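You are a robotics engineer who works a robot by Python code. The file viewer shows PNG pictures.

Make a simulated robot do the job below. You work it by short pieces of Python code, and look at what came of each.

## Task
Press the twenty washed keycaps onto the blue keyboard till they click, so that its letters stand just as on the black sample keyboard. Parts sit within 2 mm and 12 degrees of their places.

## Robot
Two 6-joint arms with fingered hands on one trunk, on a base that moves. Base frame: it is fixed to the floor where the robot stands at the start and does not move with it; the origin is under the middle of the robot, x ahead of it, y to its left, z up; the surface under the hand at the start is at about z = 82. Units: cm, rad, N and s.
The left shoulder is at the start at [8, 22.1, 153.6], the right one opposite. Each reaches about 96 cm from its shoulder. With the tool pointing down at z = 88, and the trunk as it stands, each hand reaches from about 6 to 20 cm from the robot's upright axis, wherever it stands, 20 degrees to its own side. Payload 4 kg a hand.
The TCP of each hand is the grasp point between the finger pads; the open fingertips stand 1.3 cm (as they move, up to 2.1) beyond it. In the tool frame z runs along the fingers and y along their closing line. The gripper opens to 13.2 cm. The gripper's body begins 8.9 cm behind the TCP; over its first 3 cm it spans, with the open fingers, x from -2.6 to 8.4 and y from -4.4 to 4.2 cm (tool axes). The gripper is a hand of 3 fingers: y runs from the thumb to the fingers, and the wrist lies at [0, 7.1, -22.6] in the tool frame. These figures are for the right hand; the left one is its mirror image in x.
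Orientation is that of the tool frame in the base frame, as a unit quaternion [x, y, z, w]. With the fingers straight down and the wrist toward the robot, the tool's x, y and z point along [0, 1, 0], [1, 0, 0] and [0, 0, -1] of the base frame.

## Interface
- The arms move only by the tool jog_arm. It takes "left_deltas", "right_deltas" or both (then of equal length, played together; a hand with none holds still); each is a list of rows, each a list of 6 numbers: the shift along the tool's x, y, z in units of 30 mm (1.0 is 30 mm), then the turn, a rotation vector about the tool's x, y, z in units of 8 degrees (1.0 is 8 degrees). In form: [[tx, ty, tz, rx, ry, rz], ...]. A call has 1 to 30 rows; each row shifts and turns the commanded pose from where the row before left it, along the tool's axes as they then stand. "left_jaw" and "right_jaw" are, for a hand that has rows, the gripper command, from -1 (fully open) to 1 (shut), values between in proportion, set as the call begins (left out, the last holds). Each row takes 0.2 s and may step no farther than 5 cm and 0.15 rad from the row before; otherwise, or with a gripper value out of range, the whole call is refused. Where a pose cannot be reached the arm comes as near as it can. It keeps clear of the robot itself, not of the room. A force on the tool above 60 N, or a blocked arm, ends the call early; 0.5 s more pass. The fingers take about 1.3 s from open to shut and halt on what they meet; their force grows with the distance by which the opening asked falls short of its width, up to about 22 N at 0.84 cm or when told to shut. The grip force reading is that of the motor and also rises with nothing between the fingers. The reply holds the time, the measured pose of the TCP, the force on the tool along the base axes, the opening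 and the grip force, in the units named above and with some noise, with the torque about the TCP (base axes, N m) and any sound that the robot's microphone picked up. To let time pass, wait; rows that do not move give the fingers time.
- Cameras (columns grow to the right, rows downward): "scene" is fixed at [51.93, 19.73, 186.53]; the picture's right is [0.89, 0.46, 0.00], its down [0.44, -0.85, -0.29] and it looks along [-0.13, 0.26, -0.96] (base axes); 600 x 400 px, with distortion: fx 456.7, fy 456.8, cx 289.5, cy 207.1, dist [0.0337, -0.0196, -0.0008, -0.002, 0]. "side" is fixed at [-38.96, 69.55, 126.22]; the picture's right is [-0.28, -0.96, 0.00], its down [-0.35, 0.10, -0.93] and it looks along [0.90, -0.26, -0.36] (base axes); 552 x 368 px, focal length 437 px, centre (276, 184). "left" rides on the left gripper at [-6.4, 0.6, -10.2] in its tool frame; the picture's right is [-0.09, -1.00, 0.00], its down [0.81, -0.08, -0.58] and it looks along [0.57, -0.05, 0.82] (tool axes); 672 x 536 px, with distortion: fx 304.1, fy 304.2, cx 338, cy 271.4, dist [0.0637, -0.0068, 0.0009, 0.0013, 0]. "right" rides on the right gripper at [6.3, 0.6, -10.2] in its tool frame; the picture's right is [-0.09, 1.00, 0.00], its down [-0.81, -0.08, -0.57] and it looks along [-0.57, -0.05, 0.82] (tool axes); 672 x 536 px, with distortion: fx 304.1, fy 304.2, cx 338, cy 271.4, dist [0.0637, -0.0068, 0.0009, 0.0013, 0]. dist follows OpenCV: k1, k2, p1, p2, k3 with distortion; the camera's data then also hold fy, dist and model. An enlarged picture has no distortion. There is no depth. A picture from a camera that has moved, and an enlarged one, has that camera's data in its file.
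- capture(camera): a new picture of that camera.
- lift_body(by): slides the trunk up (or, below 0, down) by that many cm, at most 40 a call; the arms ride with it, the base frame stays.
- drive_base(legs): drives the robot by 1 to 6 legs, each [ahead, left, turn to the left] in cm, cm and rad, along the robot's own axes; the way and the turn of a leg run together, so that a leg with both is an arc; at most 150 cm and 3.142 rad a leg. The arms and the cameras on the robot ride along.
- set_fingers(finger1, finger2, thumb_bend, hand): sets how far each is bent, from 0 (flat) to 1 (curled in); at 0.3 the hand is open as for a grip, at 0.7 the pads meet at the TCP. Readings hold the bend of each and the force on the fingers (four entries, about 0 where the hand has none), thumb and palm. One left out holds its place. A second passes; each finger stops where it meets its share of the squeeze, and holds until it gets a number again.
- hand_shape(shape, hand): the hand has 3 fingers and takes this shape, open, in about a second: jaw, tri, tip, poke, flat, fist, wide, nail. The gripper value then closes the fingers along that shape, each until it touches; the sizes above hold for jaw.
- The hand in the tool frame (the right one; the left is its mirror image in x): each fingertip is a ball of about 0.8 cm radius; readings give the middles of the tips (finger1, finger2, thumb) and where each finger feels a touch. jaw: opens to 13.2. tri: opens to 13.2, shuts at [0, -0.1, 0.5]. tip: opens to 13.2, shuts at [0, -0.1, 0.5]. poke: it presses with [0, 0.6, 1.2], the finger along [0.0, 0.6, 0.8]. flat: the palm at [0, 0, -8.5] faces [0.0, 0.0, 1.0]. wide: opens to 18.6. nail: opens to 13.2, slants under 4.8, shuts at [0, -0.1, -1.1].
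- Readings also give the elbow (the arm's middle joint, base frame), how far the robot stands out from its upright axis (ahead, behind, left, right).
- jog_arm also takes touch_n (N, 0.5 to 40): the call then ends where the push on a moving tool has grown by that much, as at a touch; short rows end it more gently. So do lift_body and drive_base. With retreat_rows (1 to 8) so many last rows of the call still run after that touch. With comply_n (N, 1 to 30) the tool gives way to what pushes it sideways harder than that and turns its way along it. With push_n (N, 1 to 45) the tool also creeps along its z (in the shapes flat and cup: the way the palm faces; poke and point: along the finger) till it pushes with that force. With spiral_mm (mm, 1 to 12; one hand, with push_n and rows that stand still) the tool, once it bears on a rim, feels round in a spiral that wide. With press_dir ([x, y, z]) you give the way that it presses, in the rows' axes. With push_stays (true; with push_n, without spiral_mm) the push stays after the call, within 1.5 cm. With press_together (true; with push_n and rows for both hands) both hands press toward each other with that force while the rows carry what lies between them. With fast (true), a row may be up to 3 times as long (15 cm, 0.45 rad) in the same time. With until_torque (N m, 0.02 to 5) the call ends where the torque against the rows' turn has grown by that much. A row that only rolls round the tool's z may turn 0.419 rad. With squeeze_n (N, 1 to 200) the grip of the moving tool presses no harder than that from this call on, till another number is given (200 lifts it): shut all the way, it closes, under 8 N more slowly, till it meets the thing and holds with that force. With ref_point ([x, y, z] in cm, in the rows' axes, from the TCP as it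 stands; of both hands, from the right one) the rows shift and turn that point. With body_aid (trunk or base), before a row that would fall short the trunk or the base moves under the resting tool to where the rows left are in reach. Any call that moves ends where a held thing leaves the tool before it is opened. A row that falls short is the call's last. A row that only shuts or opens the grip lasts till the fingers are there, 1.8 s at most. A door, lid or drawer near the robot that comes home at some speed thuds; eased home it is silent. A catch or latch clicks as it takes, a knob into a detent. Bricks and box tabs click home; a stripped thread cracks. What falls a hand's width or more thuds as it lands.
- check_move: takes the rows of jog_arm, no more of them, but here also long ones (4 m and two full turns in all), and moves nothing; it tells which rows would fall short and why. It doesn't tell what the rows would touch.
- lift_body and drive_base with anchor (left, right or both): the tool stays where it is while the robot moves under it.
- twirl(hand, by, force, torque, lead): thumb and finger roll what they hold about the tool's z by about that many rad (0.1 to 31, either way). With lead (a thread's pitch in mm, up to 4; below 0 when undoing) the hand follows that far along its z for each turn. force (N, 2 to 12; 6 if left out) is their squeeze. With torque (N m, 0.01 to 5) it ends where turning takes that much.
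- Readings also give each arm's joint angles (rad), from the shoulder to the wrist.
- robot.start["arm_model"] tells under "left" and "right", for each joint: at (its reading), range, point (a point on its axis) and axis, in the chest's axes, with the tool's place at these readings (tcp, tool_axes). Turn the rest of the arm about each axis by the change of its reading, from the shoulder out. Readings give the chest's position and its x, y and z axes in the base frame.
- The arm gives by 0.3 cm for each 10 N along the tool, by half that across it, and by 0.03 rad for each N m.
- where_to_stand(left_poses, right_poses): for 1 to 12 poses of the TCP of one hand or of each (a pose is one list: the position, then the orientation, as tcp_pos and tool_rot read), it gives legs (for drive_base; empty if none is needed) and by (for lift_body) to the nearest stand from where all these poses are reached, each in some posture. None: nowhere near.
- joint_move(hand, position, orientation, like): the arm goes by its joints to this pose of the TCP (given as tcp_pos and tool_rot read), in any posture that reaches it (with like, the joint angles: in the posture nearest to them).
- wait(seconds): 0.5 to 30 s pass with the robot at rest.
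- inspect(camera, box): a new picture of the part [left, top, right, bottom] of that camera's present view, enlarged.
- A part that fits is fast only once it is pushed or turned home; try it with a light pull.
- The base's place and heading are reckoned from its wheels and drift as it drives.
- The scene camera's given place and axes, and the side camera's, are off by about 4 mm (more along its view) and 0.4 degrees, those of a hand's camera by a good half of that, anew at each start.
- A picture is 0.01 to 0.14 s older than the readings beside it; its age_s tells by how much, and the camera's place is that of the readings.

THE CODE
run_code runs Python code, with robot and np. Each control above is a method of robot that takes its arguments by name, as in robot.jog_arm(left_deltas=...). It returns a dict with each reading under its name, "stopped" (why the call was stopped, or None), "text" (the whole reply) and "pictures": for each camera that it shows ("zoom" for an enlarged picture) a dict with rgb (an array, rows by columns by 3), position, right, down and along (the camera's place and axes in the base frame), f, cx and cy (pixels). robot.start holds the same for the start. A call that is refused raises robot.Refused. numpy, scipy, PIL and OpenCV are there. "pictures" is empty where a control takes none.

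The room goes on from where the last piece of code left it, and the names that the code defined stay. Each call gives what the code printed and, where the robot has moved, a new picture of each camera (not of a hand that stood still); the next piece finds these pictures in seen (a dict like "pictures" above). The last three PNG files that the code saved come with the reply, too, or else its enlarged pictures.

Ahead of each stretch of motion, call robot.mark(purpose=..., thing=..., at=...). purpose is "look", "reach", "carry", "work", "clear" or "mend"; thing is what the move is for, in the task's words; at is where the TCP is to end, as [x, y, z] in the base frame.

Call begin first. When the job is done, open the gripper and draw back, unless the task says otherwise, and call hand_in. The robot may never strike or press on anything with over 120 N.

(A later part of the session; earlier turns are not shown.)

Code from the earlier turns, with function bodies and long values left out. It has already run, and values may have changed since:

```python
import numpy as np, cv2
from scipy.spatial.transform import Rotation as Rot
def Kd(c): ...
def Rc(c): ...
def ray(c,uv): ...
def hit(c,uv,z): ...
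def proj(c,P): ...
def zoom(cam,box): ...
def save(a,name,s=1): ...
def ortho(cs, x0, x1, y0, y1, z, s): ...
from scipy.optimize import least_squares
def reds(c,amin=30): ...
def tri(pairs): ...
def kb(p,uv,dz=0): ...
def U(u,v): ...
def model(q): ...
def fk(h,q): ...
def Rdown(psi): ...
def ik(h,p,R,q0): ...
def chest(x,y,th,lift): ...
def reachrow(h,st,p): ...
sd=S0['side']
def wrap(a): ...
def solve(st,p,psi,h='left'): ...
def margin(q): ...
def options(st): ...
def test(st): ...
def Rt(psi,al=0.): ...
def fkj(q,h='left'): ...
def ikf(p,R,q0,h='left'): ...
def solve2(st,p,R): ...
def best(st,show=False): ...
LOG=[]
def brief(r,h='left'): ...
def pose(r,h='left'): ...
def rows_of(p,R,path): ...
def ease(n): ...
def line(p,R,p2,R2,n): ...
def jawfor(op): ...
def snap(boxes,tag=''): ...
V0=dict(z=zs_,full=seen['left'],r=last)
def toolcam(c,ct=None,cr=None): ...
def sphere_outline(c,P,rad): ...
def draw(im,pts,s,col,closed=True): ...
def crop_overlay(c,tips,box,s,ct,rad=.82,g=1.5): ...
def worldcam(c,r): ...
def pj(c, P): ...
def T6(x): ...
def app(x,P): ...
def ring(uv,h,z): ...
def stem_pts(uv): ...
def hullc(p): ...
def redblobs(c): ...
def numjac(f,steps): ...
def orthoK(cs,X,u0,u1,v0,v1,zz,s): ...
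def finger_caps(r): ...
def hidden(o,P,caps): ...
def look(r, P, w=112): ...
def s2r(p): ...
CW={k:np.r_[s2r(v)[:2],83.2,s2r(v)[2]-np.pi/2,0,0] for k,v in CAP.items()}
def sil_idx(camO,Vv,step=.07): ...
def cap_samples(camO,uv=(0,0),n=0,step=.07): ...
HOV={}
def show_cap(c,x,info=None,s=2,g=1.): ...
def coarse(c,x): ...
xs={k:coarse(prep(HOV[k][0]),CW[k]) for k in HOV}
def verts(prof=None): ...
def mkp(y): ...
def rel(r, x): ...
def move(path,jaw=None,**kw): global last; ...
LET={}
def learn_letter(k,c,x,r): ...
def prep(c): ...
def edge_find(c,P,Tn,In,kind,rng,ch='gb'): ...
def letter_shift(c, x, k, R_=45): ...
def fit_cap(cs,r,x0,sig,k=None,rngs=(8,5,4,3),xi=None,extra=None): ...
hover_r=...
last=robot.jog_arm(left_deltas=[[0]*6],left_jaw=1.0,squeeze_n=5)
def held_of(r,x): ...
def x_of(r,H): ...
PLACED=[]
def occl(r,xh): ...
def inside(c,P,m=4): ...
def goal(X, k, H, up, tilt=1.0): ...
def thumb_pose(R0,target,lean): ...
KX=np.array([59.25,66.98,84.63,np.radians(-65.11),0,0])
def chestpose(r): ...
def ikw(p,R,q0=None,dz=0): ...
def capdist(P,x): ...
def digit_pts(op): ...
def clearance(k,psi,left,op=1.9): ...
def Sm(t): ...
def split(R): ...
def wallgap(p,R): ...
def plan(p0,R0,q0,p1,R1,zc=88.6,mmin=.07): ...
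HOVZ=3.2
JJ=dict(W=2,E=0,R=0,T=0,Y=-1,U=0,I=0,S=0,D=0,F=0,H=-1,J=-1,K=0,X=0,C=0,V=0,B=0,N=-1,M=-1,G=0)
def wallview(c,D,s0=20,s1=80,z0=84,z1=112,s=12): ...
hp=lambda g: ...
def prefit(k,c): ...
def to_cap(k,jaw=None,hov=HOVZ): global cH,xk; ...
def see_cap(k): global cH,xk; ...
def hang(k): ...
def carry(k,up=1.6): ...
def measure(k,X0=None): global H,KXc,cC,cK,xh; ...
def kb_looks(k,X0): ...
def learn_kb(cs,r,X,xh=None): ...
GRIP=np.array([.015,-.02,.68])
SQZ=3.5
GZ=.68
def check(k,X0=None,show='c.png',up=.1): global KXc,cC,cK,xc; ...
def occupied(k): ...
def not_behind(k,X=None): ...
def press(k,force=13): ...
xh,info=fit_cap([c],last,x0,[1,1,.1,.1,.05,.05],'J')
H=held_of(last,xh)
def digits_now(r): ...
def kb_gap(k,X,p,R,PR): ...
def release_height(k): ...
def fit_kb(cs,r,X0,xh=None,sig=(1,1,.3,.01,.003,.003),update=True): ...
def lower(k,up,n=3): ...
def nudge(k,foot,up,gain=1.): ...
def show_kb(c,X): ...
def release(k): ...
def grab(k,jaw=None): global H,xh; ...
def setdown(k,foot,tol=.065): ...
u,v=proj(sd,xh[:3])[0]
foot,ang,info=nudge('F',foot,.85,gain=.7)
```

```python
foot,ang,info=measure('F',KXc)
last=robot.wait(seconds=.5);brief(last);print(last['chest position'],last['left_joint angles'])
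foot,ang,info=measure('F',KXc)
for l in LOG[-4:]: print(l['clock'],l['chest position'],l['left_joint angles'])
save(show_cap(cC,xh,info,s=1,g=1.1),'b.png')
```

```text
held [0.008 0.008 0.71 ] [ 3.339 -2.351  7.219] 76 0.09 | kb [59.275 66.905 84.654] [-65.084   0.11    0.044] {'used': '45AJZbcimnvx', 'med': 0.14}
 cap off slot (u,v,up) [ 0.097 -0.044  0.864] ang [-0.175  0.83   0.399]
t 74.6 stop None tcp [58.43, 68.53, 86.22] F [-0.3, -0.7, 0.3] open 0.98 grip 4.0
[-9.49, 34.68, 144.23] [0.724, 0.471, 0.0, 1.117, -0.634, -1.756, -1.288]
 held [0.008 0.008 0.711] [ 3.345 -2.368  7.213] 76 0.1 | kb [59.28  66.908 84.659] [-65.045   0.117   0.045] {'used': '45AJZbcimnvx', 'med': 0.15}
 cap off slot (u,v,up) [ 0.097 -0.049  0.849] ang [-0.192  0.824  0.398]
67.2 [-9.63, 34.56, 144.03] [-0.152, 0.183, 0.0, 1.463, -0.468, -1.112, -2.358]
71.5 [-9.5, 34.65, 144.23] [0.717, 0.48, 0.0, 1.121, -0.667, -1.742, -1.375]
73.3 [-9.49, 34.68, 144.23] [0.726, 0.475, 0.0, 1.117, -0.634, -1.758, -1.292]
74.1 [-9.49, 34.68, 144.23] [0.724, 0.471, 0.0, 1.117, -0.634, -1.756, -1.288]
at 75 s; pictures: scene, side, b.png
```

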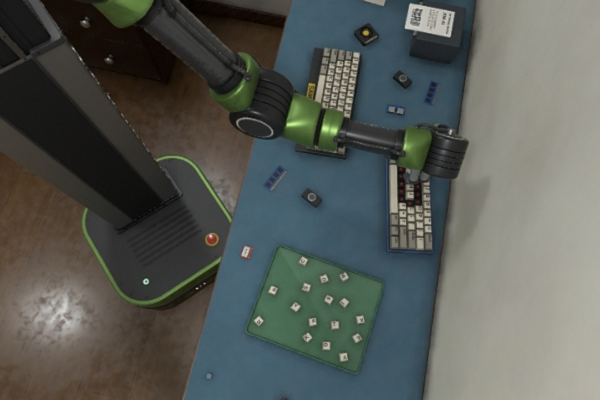

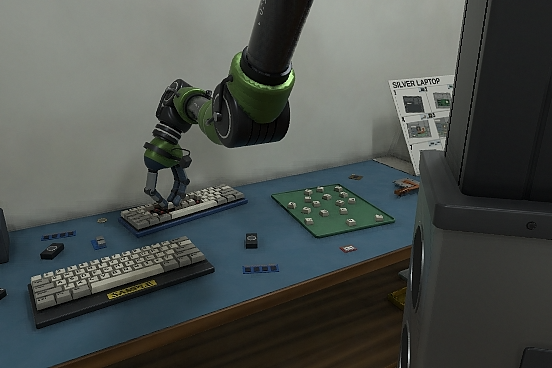

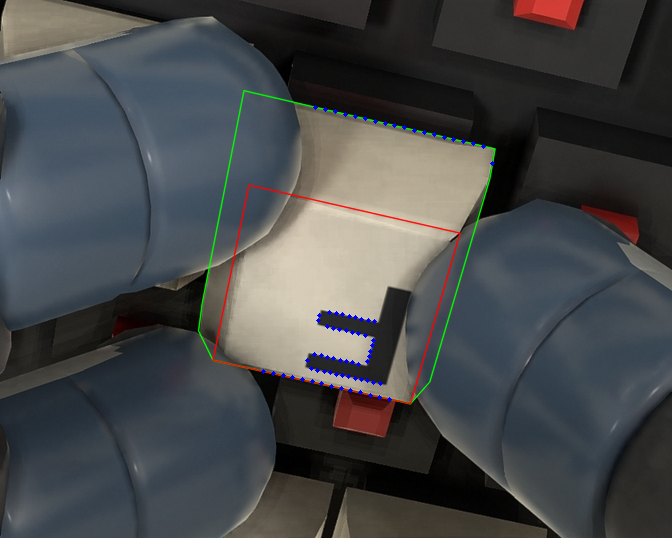

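```python
foot,ang,info=nudge('F',foot,.84,gain=.7)
if np.abs(foot[:2]).max()<.08:
    ok=release('F');print(ok)
    if ok: print(press('F'))
```

```text
t 75.2 stop None tcp [58.36, 68.64, 86.15] F [0.2, 0.0, 0.5] open 0.98 grip 3.5
 held [0.008 0.008 0.71 ] [ 3.326 -2.346  7.219] 76 0.09 | kb [59.211 66.947 84.614] [-65.042   0.122   0.054] {'used': '45AJZbcikmnvx', 'med': 0.12}
 cap off slot (u,v,up) [ 0.033 -0.02   0.824] ang [-0.177  0.803  0.39 ]
   [2.1, 0.5, 0.0, 0.0, 2.5, 0.0]
t 77.2 stop None tcp [58.51, 68.6, 86.76] F [-0.9, -0.2, 0.2] open 2.0 grip 0.0
 kb [59.406 66.917 84.649] [-65.045   0.088   0.01 ] {'used': '45AJZbcmnrvx', 'med': 0.12}
 cap F top off (u,v,up) [-0.023  0.022  0.134] ang [-0.775  0.098 -1.023] 154 0.13 0.7
 learnt ['3']
True
t 80.2 stop stopped in row 11 (left hand): the force on the tool changed by as much as was asked; the commanded pose now lies on the row's line, as far along as the tool got tcp [59.42, 67.01, 86.53] F [-0.6, -1.3, 6.0] open 2.02 grip 0.2
   >> ['heard: snap', "stopped in row 11 (left hand): the force on the tool changed by as much as was asked; the commanded pose now lies on the row's line, as far along as the tool got"]
 kb [59.359 66.937 84.668] [-65.258  -0.105   0.135] {'used': '4567AGZbcdmnsvx', 'med': 0.27}
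 cap F top off (u,v,up) [-0.     0.003 -0.009] ang [-0.349  0.049 -0.482] 51 0.03 0.06462043
 pressed F True [0.1, 0.0, 0.1, 0.1, 5.2, 0.1] [None, None, [-0.2, -1.97, 1.41]]
 learnt []
True
at 80 s; pictures: scene, left, side, b.png, c.png, d.png
```

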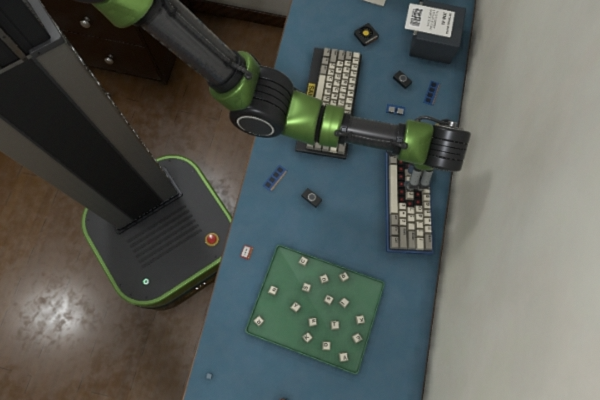

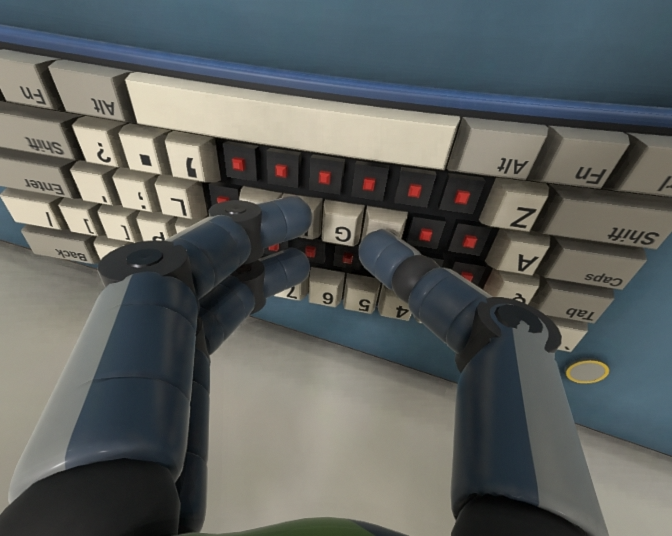

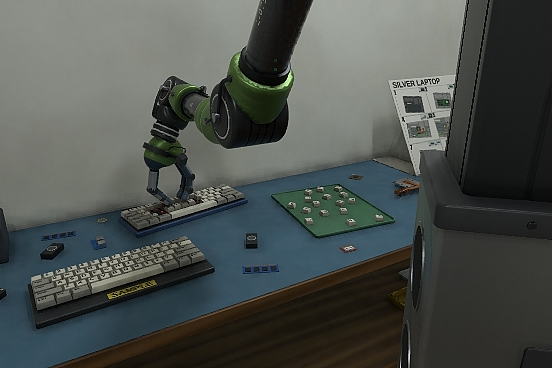

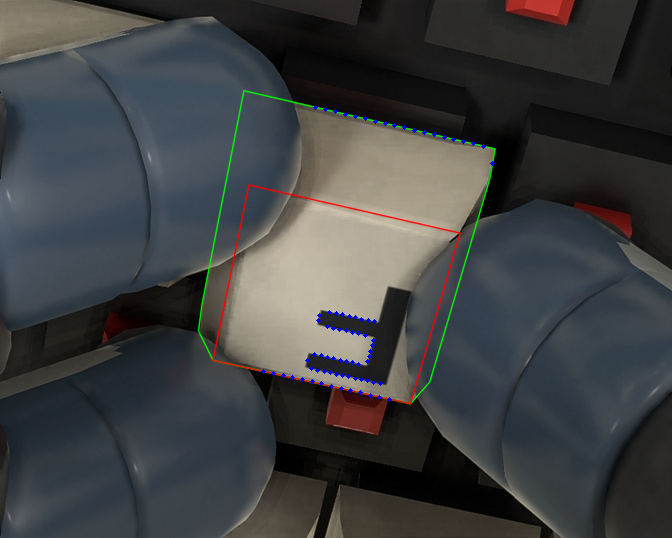

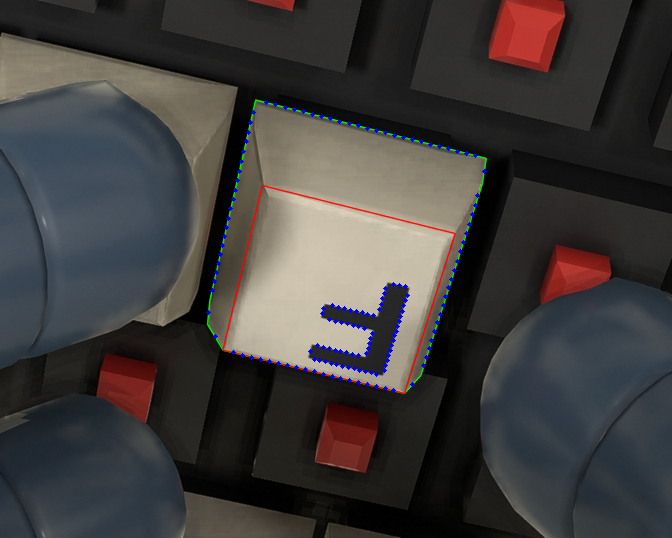

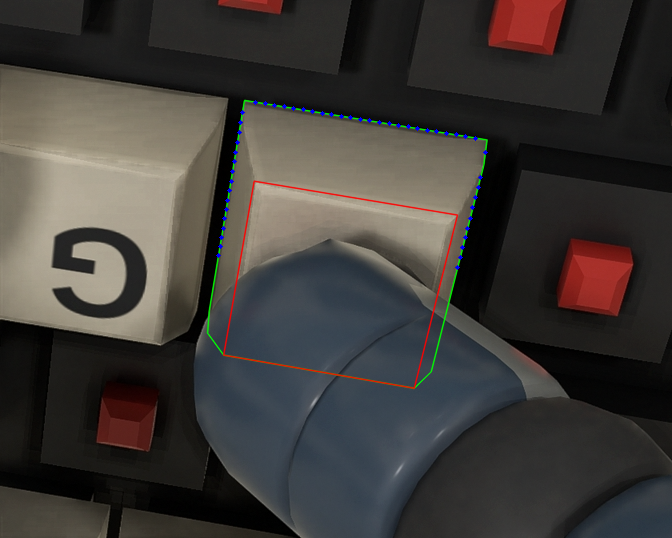

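```python
def hold(path,n=2): return (path+[path[-1]]*n)[:30]
def to_cap(k,jaw=None,hov=HOVZ):
    j=JJ[k];p,R=pose(last);R1=Rdown(CW[k][3]+j*np.pi/2);p1=CW[k][:3]+[0,0,hov]
    path,inf=plan(p,R,last['left_joint angles'],p1,R1);print(k,inf)
    assert inf['wall']>.6 and len(path)<=30
    t=robot.check_move(left_deltas=rows_of(p,R,path))['text'];assert t.startswith('every row'),t
    robot.mark(purpose='reach',thing='keycap '+k,at=(CW[k][:3]+[0,0,GZ]).round(2).tolist())
    move(hold(path,1),jaw=jaw);assert last['stopped'] is None
    return see_cap(k)
def descend_path(p,R,p1,R1,n):
    return [(np.r_[(p+(p1-p)*min(1,t*1.6))[:2],p[2]+(p1[2]-p[2])*t],R@Rot.from_rotvec(Rot.from_matrix(R.T@R1).as_rotvec()*min(1,t*1.6)).as_matrix()) for t in ease(n)]
FF=np.array([.02,-.02,0])
def grab(k,jaw=None):
    global H,xh
    j=JJ[k];p,R=pose(last);R1=Rdown(xk[3]+j*np.pi/2);p1=xk[:3]-R1@(GRIP+FF)
    move(hold(descend_path(p,R,p1,R1,4),1),jaw=jaw,touch_n=4);assert last['stopped'] is None
    c=look(last,xk[:3]-[0,0,.4]);x,info=fit_cap([c],last,xk,[1,1,.1,.1,.005,.005],k);h=held_of(last,x);err=h[0]-GRIP
    print(' around',err,info['n'],round(info['med'],2),last['left_finger forces']);assert np.abs(err).max()<.35 and info['n']>50
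    if abs(err[0])>.065 or abs(err[1])>.17 or err[2]>.055 or err[2]<-.08:
        p,R=pose(last);move(hold([(p+R@err*[.8,.8,.9],R)],1))
        c=look(last,x[:3]-[0,0,.4]);x,info=fit_cap([c],last,x,[1,1,.1,.1,.005,.005],k);print(' around',held_of(last,x)[0]-GRIP)
    move([pose(last)],jaw=1.0,squeeze_n=SQZ)
    c=look(last,x[:3]-[0,0,.4]);xh,info=fit_cap([c],last,x,[1,1,.1,.1,.05,.05],k);H=held_of(last,xh)
    print(' gripped',H[0],hang(k),info['n'],round(info['med'],2),last['left_finger forces'],last.get('left_touch'))
    save(show_cap(c,xh,info,s=1,g=1.3),'a.png')
    ff=last['left_finger forces'];assert min(ff[0],ff[1])>.4 and ff[4]>1.2 and np.abs(hang(k)).max()<7 and H[0][2]<.765
def carry(k,up=1.6):
    p,R=pose(last);p1,R1=goal(KX,k,H,up)
    path,inf=plan(p,R,last['left_joint angles'],p1,R1,zc=88.8);print(k,inf)
    assert inf['wall']>.6 and len(path)<=30
    t=robot.check_move(left_deltas=rows_of(p,R,path))['text'];assert t.startswith('every row'),t
    robot.mark(purpose='carry',thing='keycap '+k,at=goal(KX,k,H,.85)[0].round(2).tolist())
    move(hold(path,1));assert last['stopped'] is None
    out=measure(k);save(show_cap(cC,xh,out[2],s=1,g=1.1),'b.png');return out
def lower(k,up,n=3):
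    p,R=pose(last);p1,R1=goal(KXc,k,H,up)
    move(hold(descend_path(p,R,p1,R1,n),2),touch_n=3)
    out=measure(k,KXc);print('  ',last['left_finger forces']);save(show_cap(cC,xh,out[2],s=1,g=1.1),'b.png');return out
def nudge(k,foot,up,gain=.9):
    p,R=pose(last);t,Rk=T6(KXc);d=Rk@np.r_[-foot[:2]*gain,0];dz=np.array([0,0,up-foot[2]])
    move(hold([(p+d+dz,R)],2),touch_n=3)
    out=measure(k,KXc);print('  ',last['left_finger forces']);save(show_cap(cC,xh,out[2],s=1,g=1.1),'b.png');return out
def setdown(k,tol=.07):
    up=release_height(k);print(' release height',round(up,2))
    foot,ang,info=lower(k,up+.03)
    for i in range(3):
        if info['n']<35 or info['med']>.5 or np.abs(ang).max()>4 or last['stopped']: return False
        if np.abs(foot[:2]).max()<=tol and foot[2]<up+.14: return True
        foot,ang,info=nudge(k,foot,up+.01,gain=.85)
    return np.abs(foot[:2]).max()<=tol+.015
KX=np.array([59.32,66.91,84.63,np.radians(-65.11),0,0])
to_cap('D');grab('D')
```

```text
D {'n': 17, 'turn': 91, 'lean': 32, 'margin': np.float64(0.1), 'wall': np.float64(4.6)}
t 85.3 stop None tcp [58.54, 24.06, 86.42] F [0.3, -0.5, 0.7] open 2.05 grip 0.1
 cap [58.347 24.123 83.069  0.436 -0.004  0.003] vs map [-0.429  0.2   -0.196 -0.009 -0.004  0.003] 86 0.47 letter pts 85
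t 86.8 stop None tcp [58.57, 24.18, 84.27] F [0.1, 0.1, 0.0] open 2.05 grip 0.0
 around [-0.004 -0.061  0.326] 166 0.24 [0.0, 0.1, 0.0, 0.0, 0.0, 0.0]
t 87.7 stop None tcp [58.5, 24.17, 83.96] F [-0.6, -0.2, 0.2] open 2.05 grip 0.0
 around [ 0.032 -0.044  0.055]
t 88.8 stop None tcp [58.48, 24.17, 83.98] F [-1.0, -0.4, 1.2] open 0.88 grip 3.3
 gripped [ 0.097 -0.07   0.792] [0.179 0.49  5.253] 82 0.17 [2.3, 1.2, 0.0, 0.1, 3.8, 0.0] [[-0.91, 0.79, 0.78], [0.63, 0.88, 0.81], [-0.17, -0.69, 0.63]]
Traceback (most recent call last):
  File "code57", line 53, in <module>
    to_cap('D');grab('D')
                ~~~~^^^^^
  File "code57", line 27, in grab
    ff=last['left_finger forces'];assert min(ff[0],ff[1])>.4 and ff[4]>1.2 and np.abs(hang(k)).max()<7 and H[0][2]<.765
                                         ^^^^^^^^^^^^^^^^^^^^^^^^^^^^^^^^^^^^^^^^^^^^^^^^^^^^^^^^^^^^^^^^^^^^^^^^^^^^^^
AssertionError
at 89 s; pictures: scene, left, side, a.png
```

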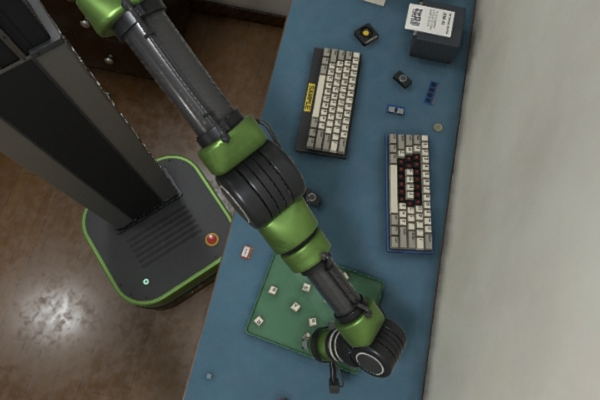

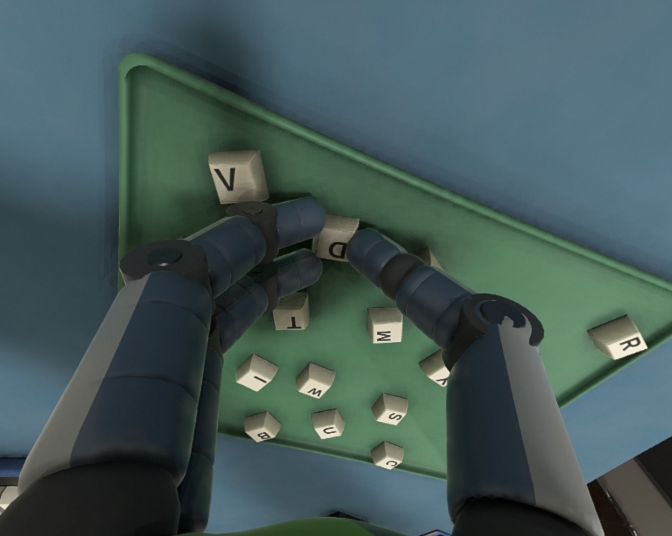

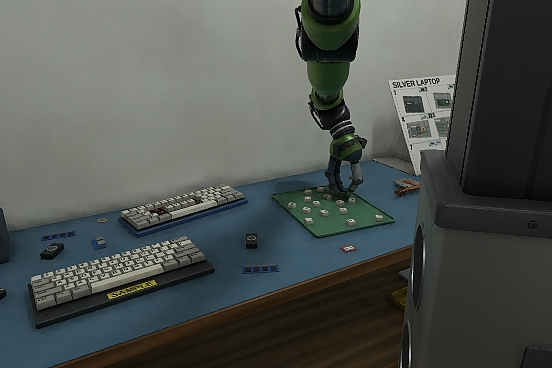

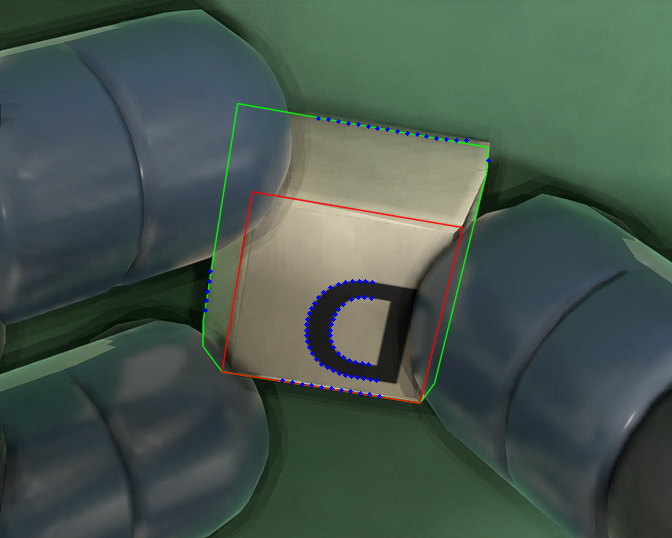

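```python
cG=look(last,xh[:3]-[0,0,.4])
A=show_cap(cH,xk,None,s=3)[300:1250,580:1500];B=cv2.resize(cH['rgb'],None,fx=3,fy=3,interpolation=cv2.INTER_CUBIC)[300:1250,580:1500]
save(np.hstack([A,B]),'a.png')
q=pj(cH,app(xk,[0,-.897,-.952]))[0];u,v=int(q[0]),int(q[1]);print(q)
print(np.c_[np.arange(v-10,v+10),cH['rgb'][v-10:v+10,u-1:u+2].mean(1).round()])
```

```text
[379.579 173.747]
[[163.  37.  55.  40.]
 [164.  36.  55.  41.]
 [165.  36.  54.  40.]
 [166.  35.  53.  39.]
 [167.  35.  52.  39.]
 [168.  35.  53.  39.]
 [169.  37.  54.  41.]
 [170.  36.  51.  39.]
 [171.  35.  47.  35.]
 [172.  40.  49.  36.]
 [173.  42.  49.  37.]
 [174.  43.  49.  36.]
 [175.  57.  60.  48.]
 [176.  63.  65.  52.]
 [177.  65.  66.  54.]
 [178.  69.  70.  57.]
 [179.  71.  73.  58.]
 [180.  72.  73.  59.]
 [181.  73.  74.  60.]
 [182.  75.  77.  61.]]
at 89 s; pictures: a.png
```

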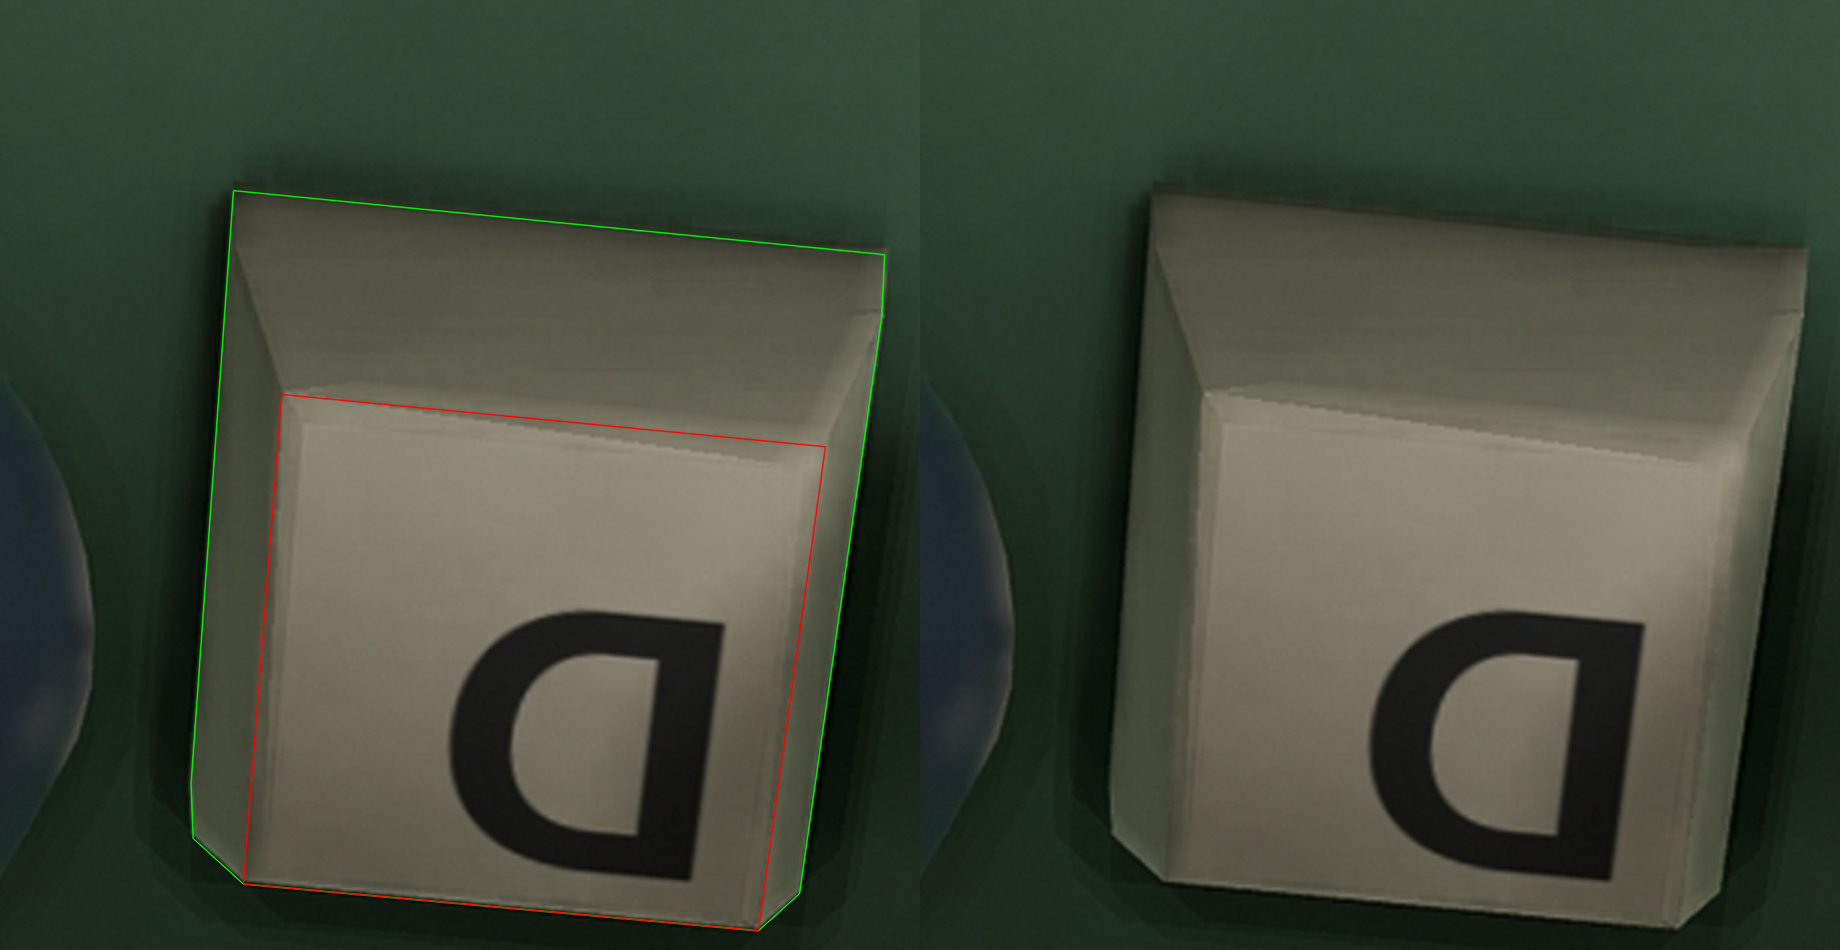

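```python
def fit_cap(cs,r,x0,sig,k=None,rngs=(8,5,4,3),xi=None,extra=None):
    x=np.r_[np.array(x0 if xi is None else xi,float),.005];x0=np.r_[np.array(x0,float),.005];sig=np.r_[np.array(sig,float),.012];fc=finger_caps(r);ls=None
    if k in LET: x[:6],ls=letter_shift(cs[0],x[:6],k)
    def adj(P,dv,b): return P+dv*b
    for rng in rngs:
        t_,R_=T6(x);D=[]
        for c in cs:
            co=R_.T@(c['position']-t_);P,Tn,In,kd=cap_samples(co)
            nn=np.where(np.abs(Tn[:,:1])>.5,np.c_[0*P[:,0],np.sign(P[:,1]),0*P[:,0]],np.c_[np.sign(P[:,0]),0*P[:,0],0*P[:,0]])
            v=co-P;v/=np.linalg.norm(v,axis=1,keepdims=True)
            dv=np.where(((kd==2)&((v*nn).sum(1)>.2))[:,None],np.array([0,0,1.8]),0.)   # the foot's chamfer, seen or not
            sets=[((P,Tn,In,kd,dv),'gb')]
            if k in LET: sets.append(((*LET[k],np.full(len(LET[k][0]),9),0*LET[k][0]),'b'))
            for (P,Tn,In,kd,dv),ch in sets:
                Pw=app(x,adj(P,dv,x[6]));e,nq,ok,b,off=edge_find(c,Pw,Tn@R_.T,In@R_.T,kd,rng,ch);ok&=~hidden(c['position'],Pw,fc)
                if extra is not None: ok&=extra(c,Pw,kd)
                D.append((c,P[ok],e[ok],nq[ok],np.minimum(b[ok],10)/10,dv[ok]))
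        def f(x): return np.r_[np.concatenate([((pj(c,app(x,adj(P,dv,x[6])))-e)*nq).sum(1)*np.sqrt(w) for c,P,e,nq,w,dv in D]),(x-x0)/sig*1.0]
        def loss(z):
            rho=np.array([np.log1p(z),1/(1+z),-1/(1+z)**2]);rho[0,-7:]=z[-7:];rho[1,-7:]=1;rho[2,-7:]=0;return rho
        s=least_squares(f,x,jac=numjac(f,[.002]*3+[.001]*4),loss=loss,f_scale=2.5 if rng>5 else .8,max_nfev=25);x=s.x
    rs=s.fun[:-7]
    return x[:6],dict(n=len(rs),inl=int((np.abs(rs)<1).sum()),med=float(np.median(np.abs(rs))) if len(rs) else 9,D=D,ls=ls,ch=round(x[6],3))
for k in HOV:
    x,info=fit_cap([prep(HOV[k][0])],hover_r,xs[k],[1,1,.5,.1,.004,.004],None,rngs=(6,5,4,3));print(k,x-xs[k],info['n'],round(info['med'],2),info['ch'])
rH=[l for l in LOG if l['clock']==85.3][0]
x,info=fit_cap([cH],rH,xk,[1,1,.5,.1,.004,.004],None,rngs=(6,5,4,3));print('D',x,x-CW['D'],info['n'],round(info['med'],2),info['ch'])
xk=x;print(learn_letter('D',cH,xk,rH))
x,info=fit_cap([cG],last,xh,[1,1,.5,.1,.05,.05],'D');print(x,held_of(last,x)[0],info['n'],round(info['med'],2),info['ch'])
xh=x;H=held_of(last,x);print(hang('D'));save(show_cap(cG,x,info,s=2),'a.png')
```

```text
G [ 0.016 -0.008 -0.031  0.     0.001 -0.001] 86 0.08 -0.011
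B [ 0.001 -0.     0.008  0.    -0.     0.001] 92 0.06 0.005
W [ 0.002 -0.011 -0.018 -0.001  0.001  0.001] 87 0.05 -0.007
M [-0.005 -0.001 -0.006  0.    -0.    -0.   ] 61 0.05 -0.006
I [ 0.005 -0.007 -0.023 -0.001  0.001 -0.001] 62 0.08 0.002
D [58.357 24.104 83.101  0.435 -0.005  0.003] [-0.419  0.181 -0.164 -0.01  -0.005  0.003] 86 0.09 0.024
85
[58.387 24.199 83.222  0.35   0.008  0.005] [ 0.071 -0.069  0.757] 81 0.13 0.011
[0.266 0.702 5.191]
at 89 s; pictures: a.png
```

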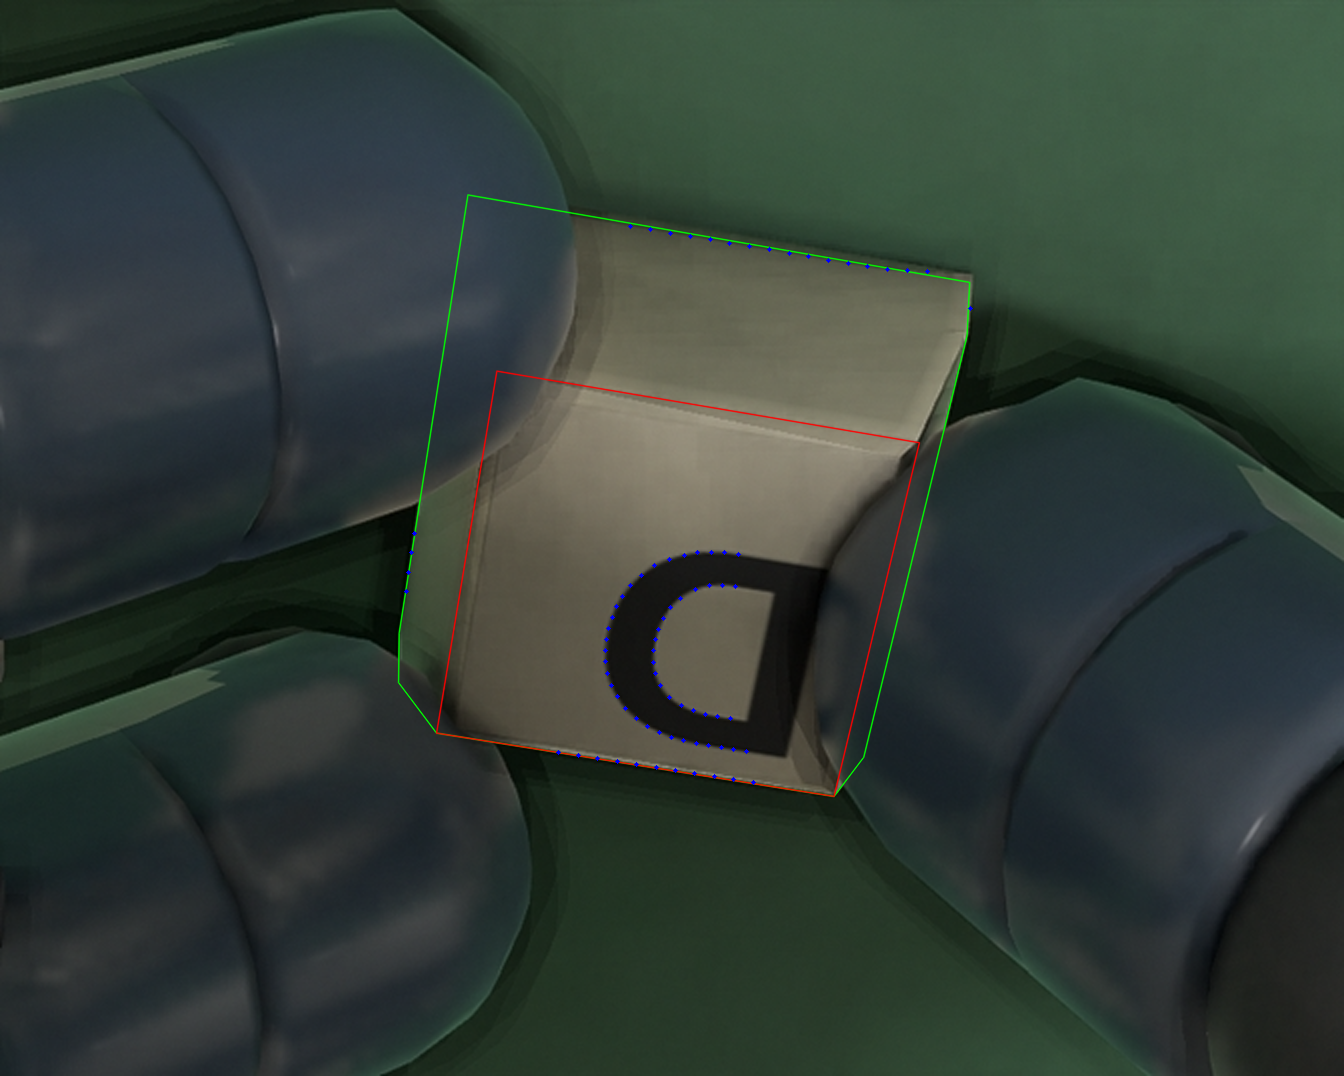

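```python
def tray_z(skip,off=(0,0),nmax=4):
    p,R=pose(last);cam=worldcam(V0['full'],last);res={}
    ks=[k for k in CW if k not in PLACED and k!=skip];ks.sort(key=lambda k:np.linalg.norm(CW[k][:3]-cam['position']))
    for k in ks:
        x0=CW[k]+np.r_[off,0,0,0,0];Pv=app(x0,verts());q=proj(cam,Pv)
        if hidden(cam['position'],Pv,finger_caps(last)).any() or (q<10).any() or (q>[660,480]).any() or ((Pv-cam['position'])@cam['along']<5).any(): continue
        c=look(last,x0[:3]-[0,0,.4]);x=coarse(c,x0);x,info=fit_cap([c],last,x0,[1,1,.3,.1,.004,.004],None,rngs=(6,5,4,3),xi=x)
        if info['med']<.25 and info['n']>50: res[k]=x
        if len(res)>=nmax: break
    return res,cam
res,cam=tray_z('D',(-.35,.2),5)
for k,x in res.items(): print(k,x-CW[k])
def zfit(res,cam):
    o=cam['position'];V=np.array([(x[:2]-o[:2])/(o[2]-x[2]) for x in res.values()]);M=np.array([CW[k][:2] for k in res])
    return o[2]-np.sqrt(((M-M.mean(0))**2).sum()/((V-V.mean(0))**2).sum())
zt=zfit(res,cam);print(zt)
x0=xh.copy();x0[2]=zt;x0[4:]=0
x,info=fit_cap([cG],last,x0,[1,1,.015,.1,.004,.004],'D');print(x,held_of(last,x)[0],info['n'],round(info['med'],2),info['ch'],last['chest position'])
```

```text
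W [-0.355  0.257 -0.019  0.     0.    -0.003]
R [-0.508  0.234 -0.064 -0.004  0.     0.001]
S [-0.435  0.326 -0.074 -0.008 -0.002 -0.002]
U [-0.42   0.356 -0.071 -0.011  0.001  0.001]
C [-0.454  0.349 -0.074  0.002 -0.002 -0.001]
83.28318442151875
[58.401 24.173 83.275  0.352  0.004 -0.   ] [ 0.041 -0.068  0.705] 81 0.14 0.022 [-9.6, 34.75, 144.11]
at 89 s; pictures: 328_zoom.png, 329_zoom.png, 330_zoom.png
```

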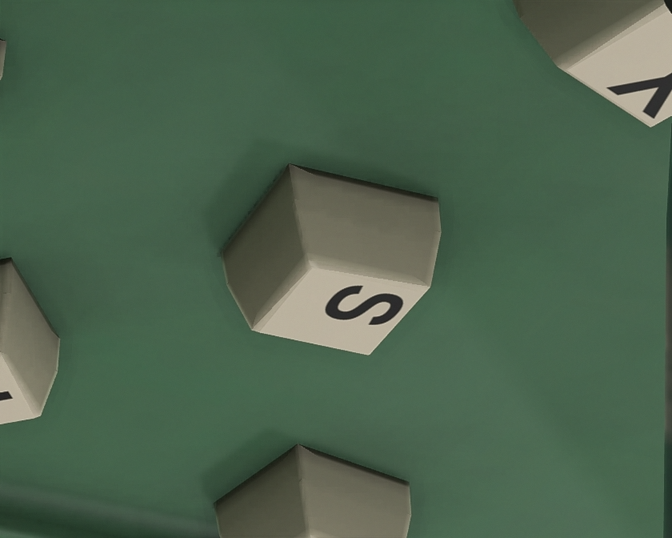

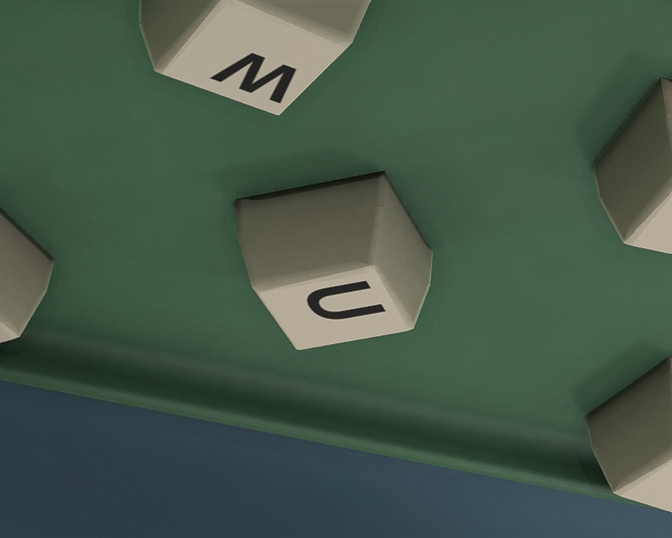

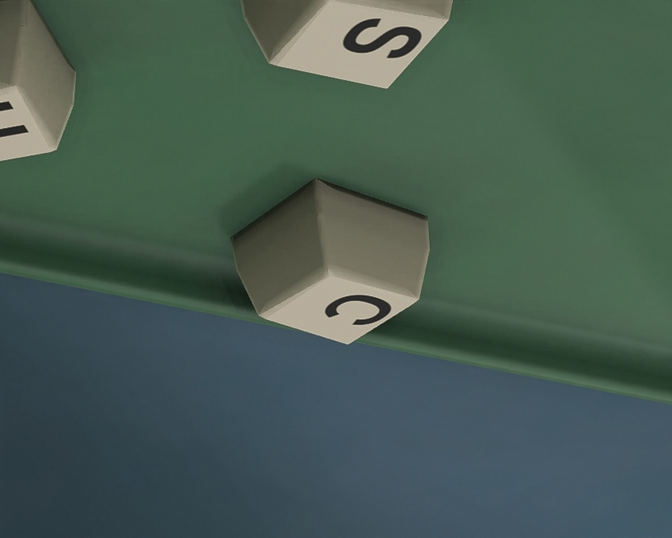

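```python
xh=x;H=held_of(last,x);print(H[0],hang('D'))
def lift_check(k,dz=2.2):
    global H,xh
    p,R=pose(last);robot.mark(purpose='carry',thing='keycap '+k,at=goal(KX,k,H,.85)[0].round(2).tolist())
    move([(p+[0,0,d*dz],R) for d in (.2,.6,1.)])
    x0=x_of(last,H);c=look(last,x0[:3]-[0,0,.4]);xh,info=fit_cap([c],last,x0,[1,1,.05,.1,.05,.05],k);H=held_of(last,xh)
    print(' lifted',H[0],hang(k),info['n'],round(info['med'],2),info['ch'],last['left_finger forces'],last.get('left_touch'))
    save(show_cap(c,xh,info,s=1,g=1.3),'b.png')
lift_check('D')
```

```text
[ 0.041 -0.068  0.705] [0.09  0.394 5.044]
t 89.9 stop None tcp [58.25, 24.08, 86.27] F [0.3, -0.9, 0.7] open 0.86 grip 3.2
 lifted [-0.008  0.014  0.682] [ 2.653 -1.004  7.606] 96 0.09 -0.008 [2.4, 1.0, 0.1, 0.0, 3.2, 0.0] [[-0.96, 0.69, 0.81], [0.67, 1.01, 0.93], [-0.06, -0.56, 0.73]]
at 90 s; pictures: scene, left, side, b.png
```

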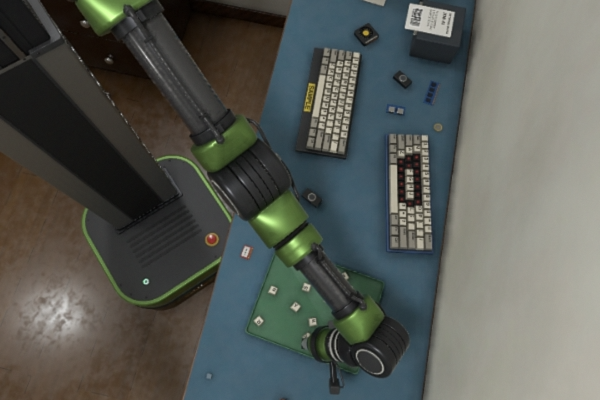

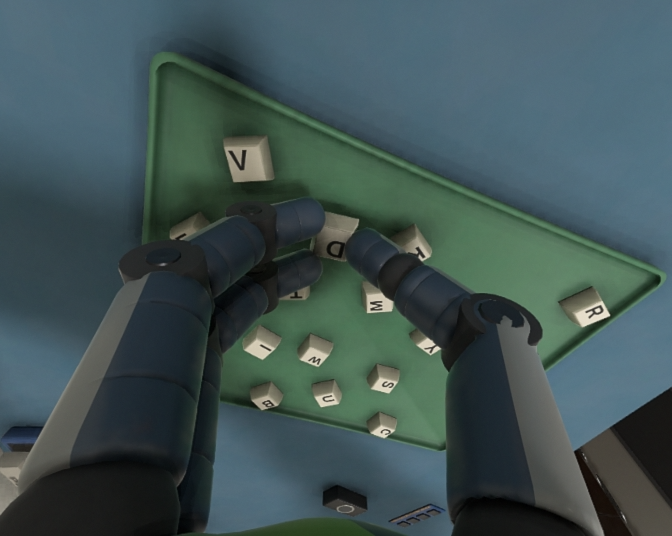

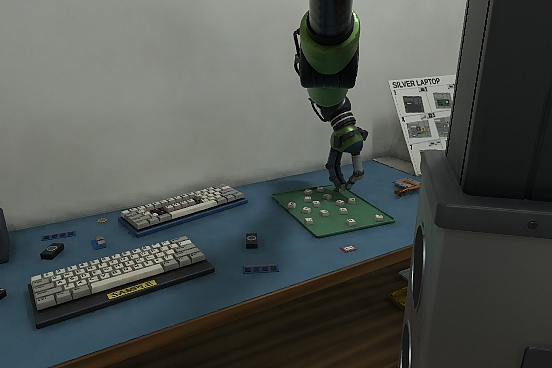

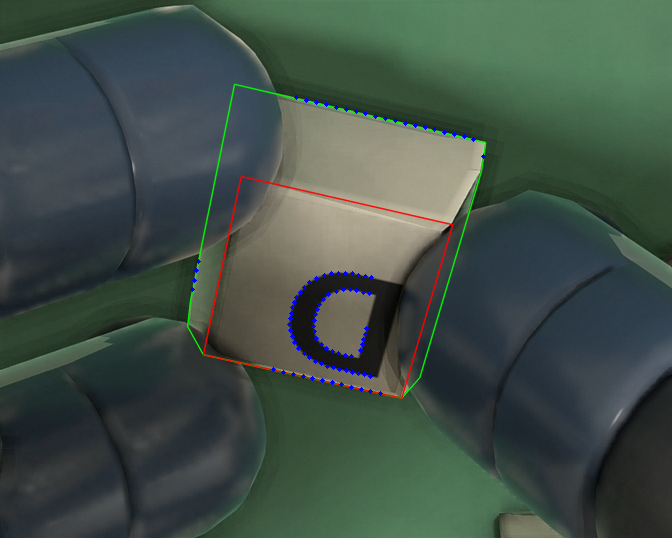

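```python
foot,ang,info=carry('D');ok=setdown('D');print(ok,info['ch'])
if ok:
    ok=release('D');print(ok)
    if ok: print(press('D'))
```

```text
D {'n': 16, 'turn': -83, 'lean': 30, 'margin': np.float64(0.08), 'wall': np.float64(4.3)}
t 94.3 stop None tcp [57.99, 70.41, 87.15] F [0.5, 0.0, 0.2] open 0.79 grip 2.8
 held [-0.012  0.034  0.765] [ 2.294 -2.065 10.923] 101 0.17 | kb [59.347 66.962 84.76 ] [-65.074   0.012  -0.022] {'used': '34AGHJZbcnuvx', 'med': 0.25}
 cap off slot (u,v,up) [0.181 0.222 1.626] ang [-0.746 -0.233 -3.35 ]
 release height 0.8
t 95.5 stop None tcp [57.69, 70.43, 86.23] F [0.0, -0.1, -0.5] open 0.78 grip 2.7
 held [-0.006  0.033  0.777] [ 2.396 -1.976 10.899] 101 0.13 | kb [59.26  66.977 84.578] [-65.094   0.033   0.045] {'used': '34HJZbcuvx', 'med': 0.23}
 cap off slot (u,v,up) [0.083 0.065 0.876] ang [ 0.15  -0.087 -0.386]
   [2.2, 0.1, 0.1, 0.0, 2.0, 0.0]
t 96.3 stop None tcp [57.56, 70.51, 86.24] F [0.2, -0.1, 0.1] open 0.78 grip 2.8
 held [-0.005  0.033  0.779] [ 2.365 -1.956 10.891] 101 0.12 | kb [59.224 67.028 84.608] [-65.074   0.05    0.057] {'used': '34HJZbcnuvx', 'med': 0.17}
 cap off slot (u,v,up) [ 0.016 -0.005  0.852] ang [ 0.161 -0.134 -0.397]
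   [2.2, 0.1, 0.1, 0.1, 2.1, 0.0]
True -0.002
t 98.4 stop None tcp [57.57, 70.48, 86.72] F [-0.5, 0.3, -0.6] open 1.92 grip 0.1
 kb [59.233 66.977 84.628] [-65.06    0.043   0.053] {'used': '34HJZbcnvx', 'med': 0.15}
 cap D top off (u,v,up) [0.007 0.024 0.109] ang [-0.784 -0.457  0.926] 172 0.13 0.6999999
 learnt ['2']
True
t 101.2 stop stopped in row 11 (left hand): the force on the tool changed by as much as was asked; the commanded pose now lies on the row's line, as far along as the tool got tcp [58.52, 68.77, 86.6] F [-1.7, -0.6, 4.6] open 1.89 grip 0.1
   >> ['heard: snap', "stopped in row 11 (left hand): the force on the tool changed by as much as was asked; the commanded pose now lies on the row's line, as far along as the tool got"]
 kb [59.359 66.878 84.679] [-65.127  -0.044  -0.012] {'used': '3456AFZbcnsvx', 'med': 0.19}
 cap D top off (u,v,up) [ 0.146 -0.004 -0.015] ang [ 0.434 -0.394  0.559] 27 0.02 0.09086329
 pressed D True [0.0, 0.0, 0.0, 0.0, 4.7, 0.0] [None, None, [-0.09, -1.99, 1.55]]
 learnt []
True
at 101 s; pictures: scene, left, side, b.png, c.png, d.png
```

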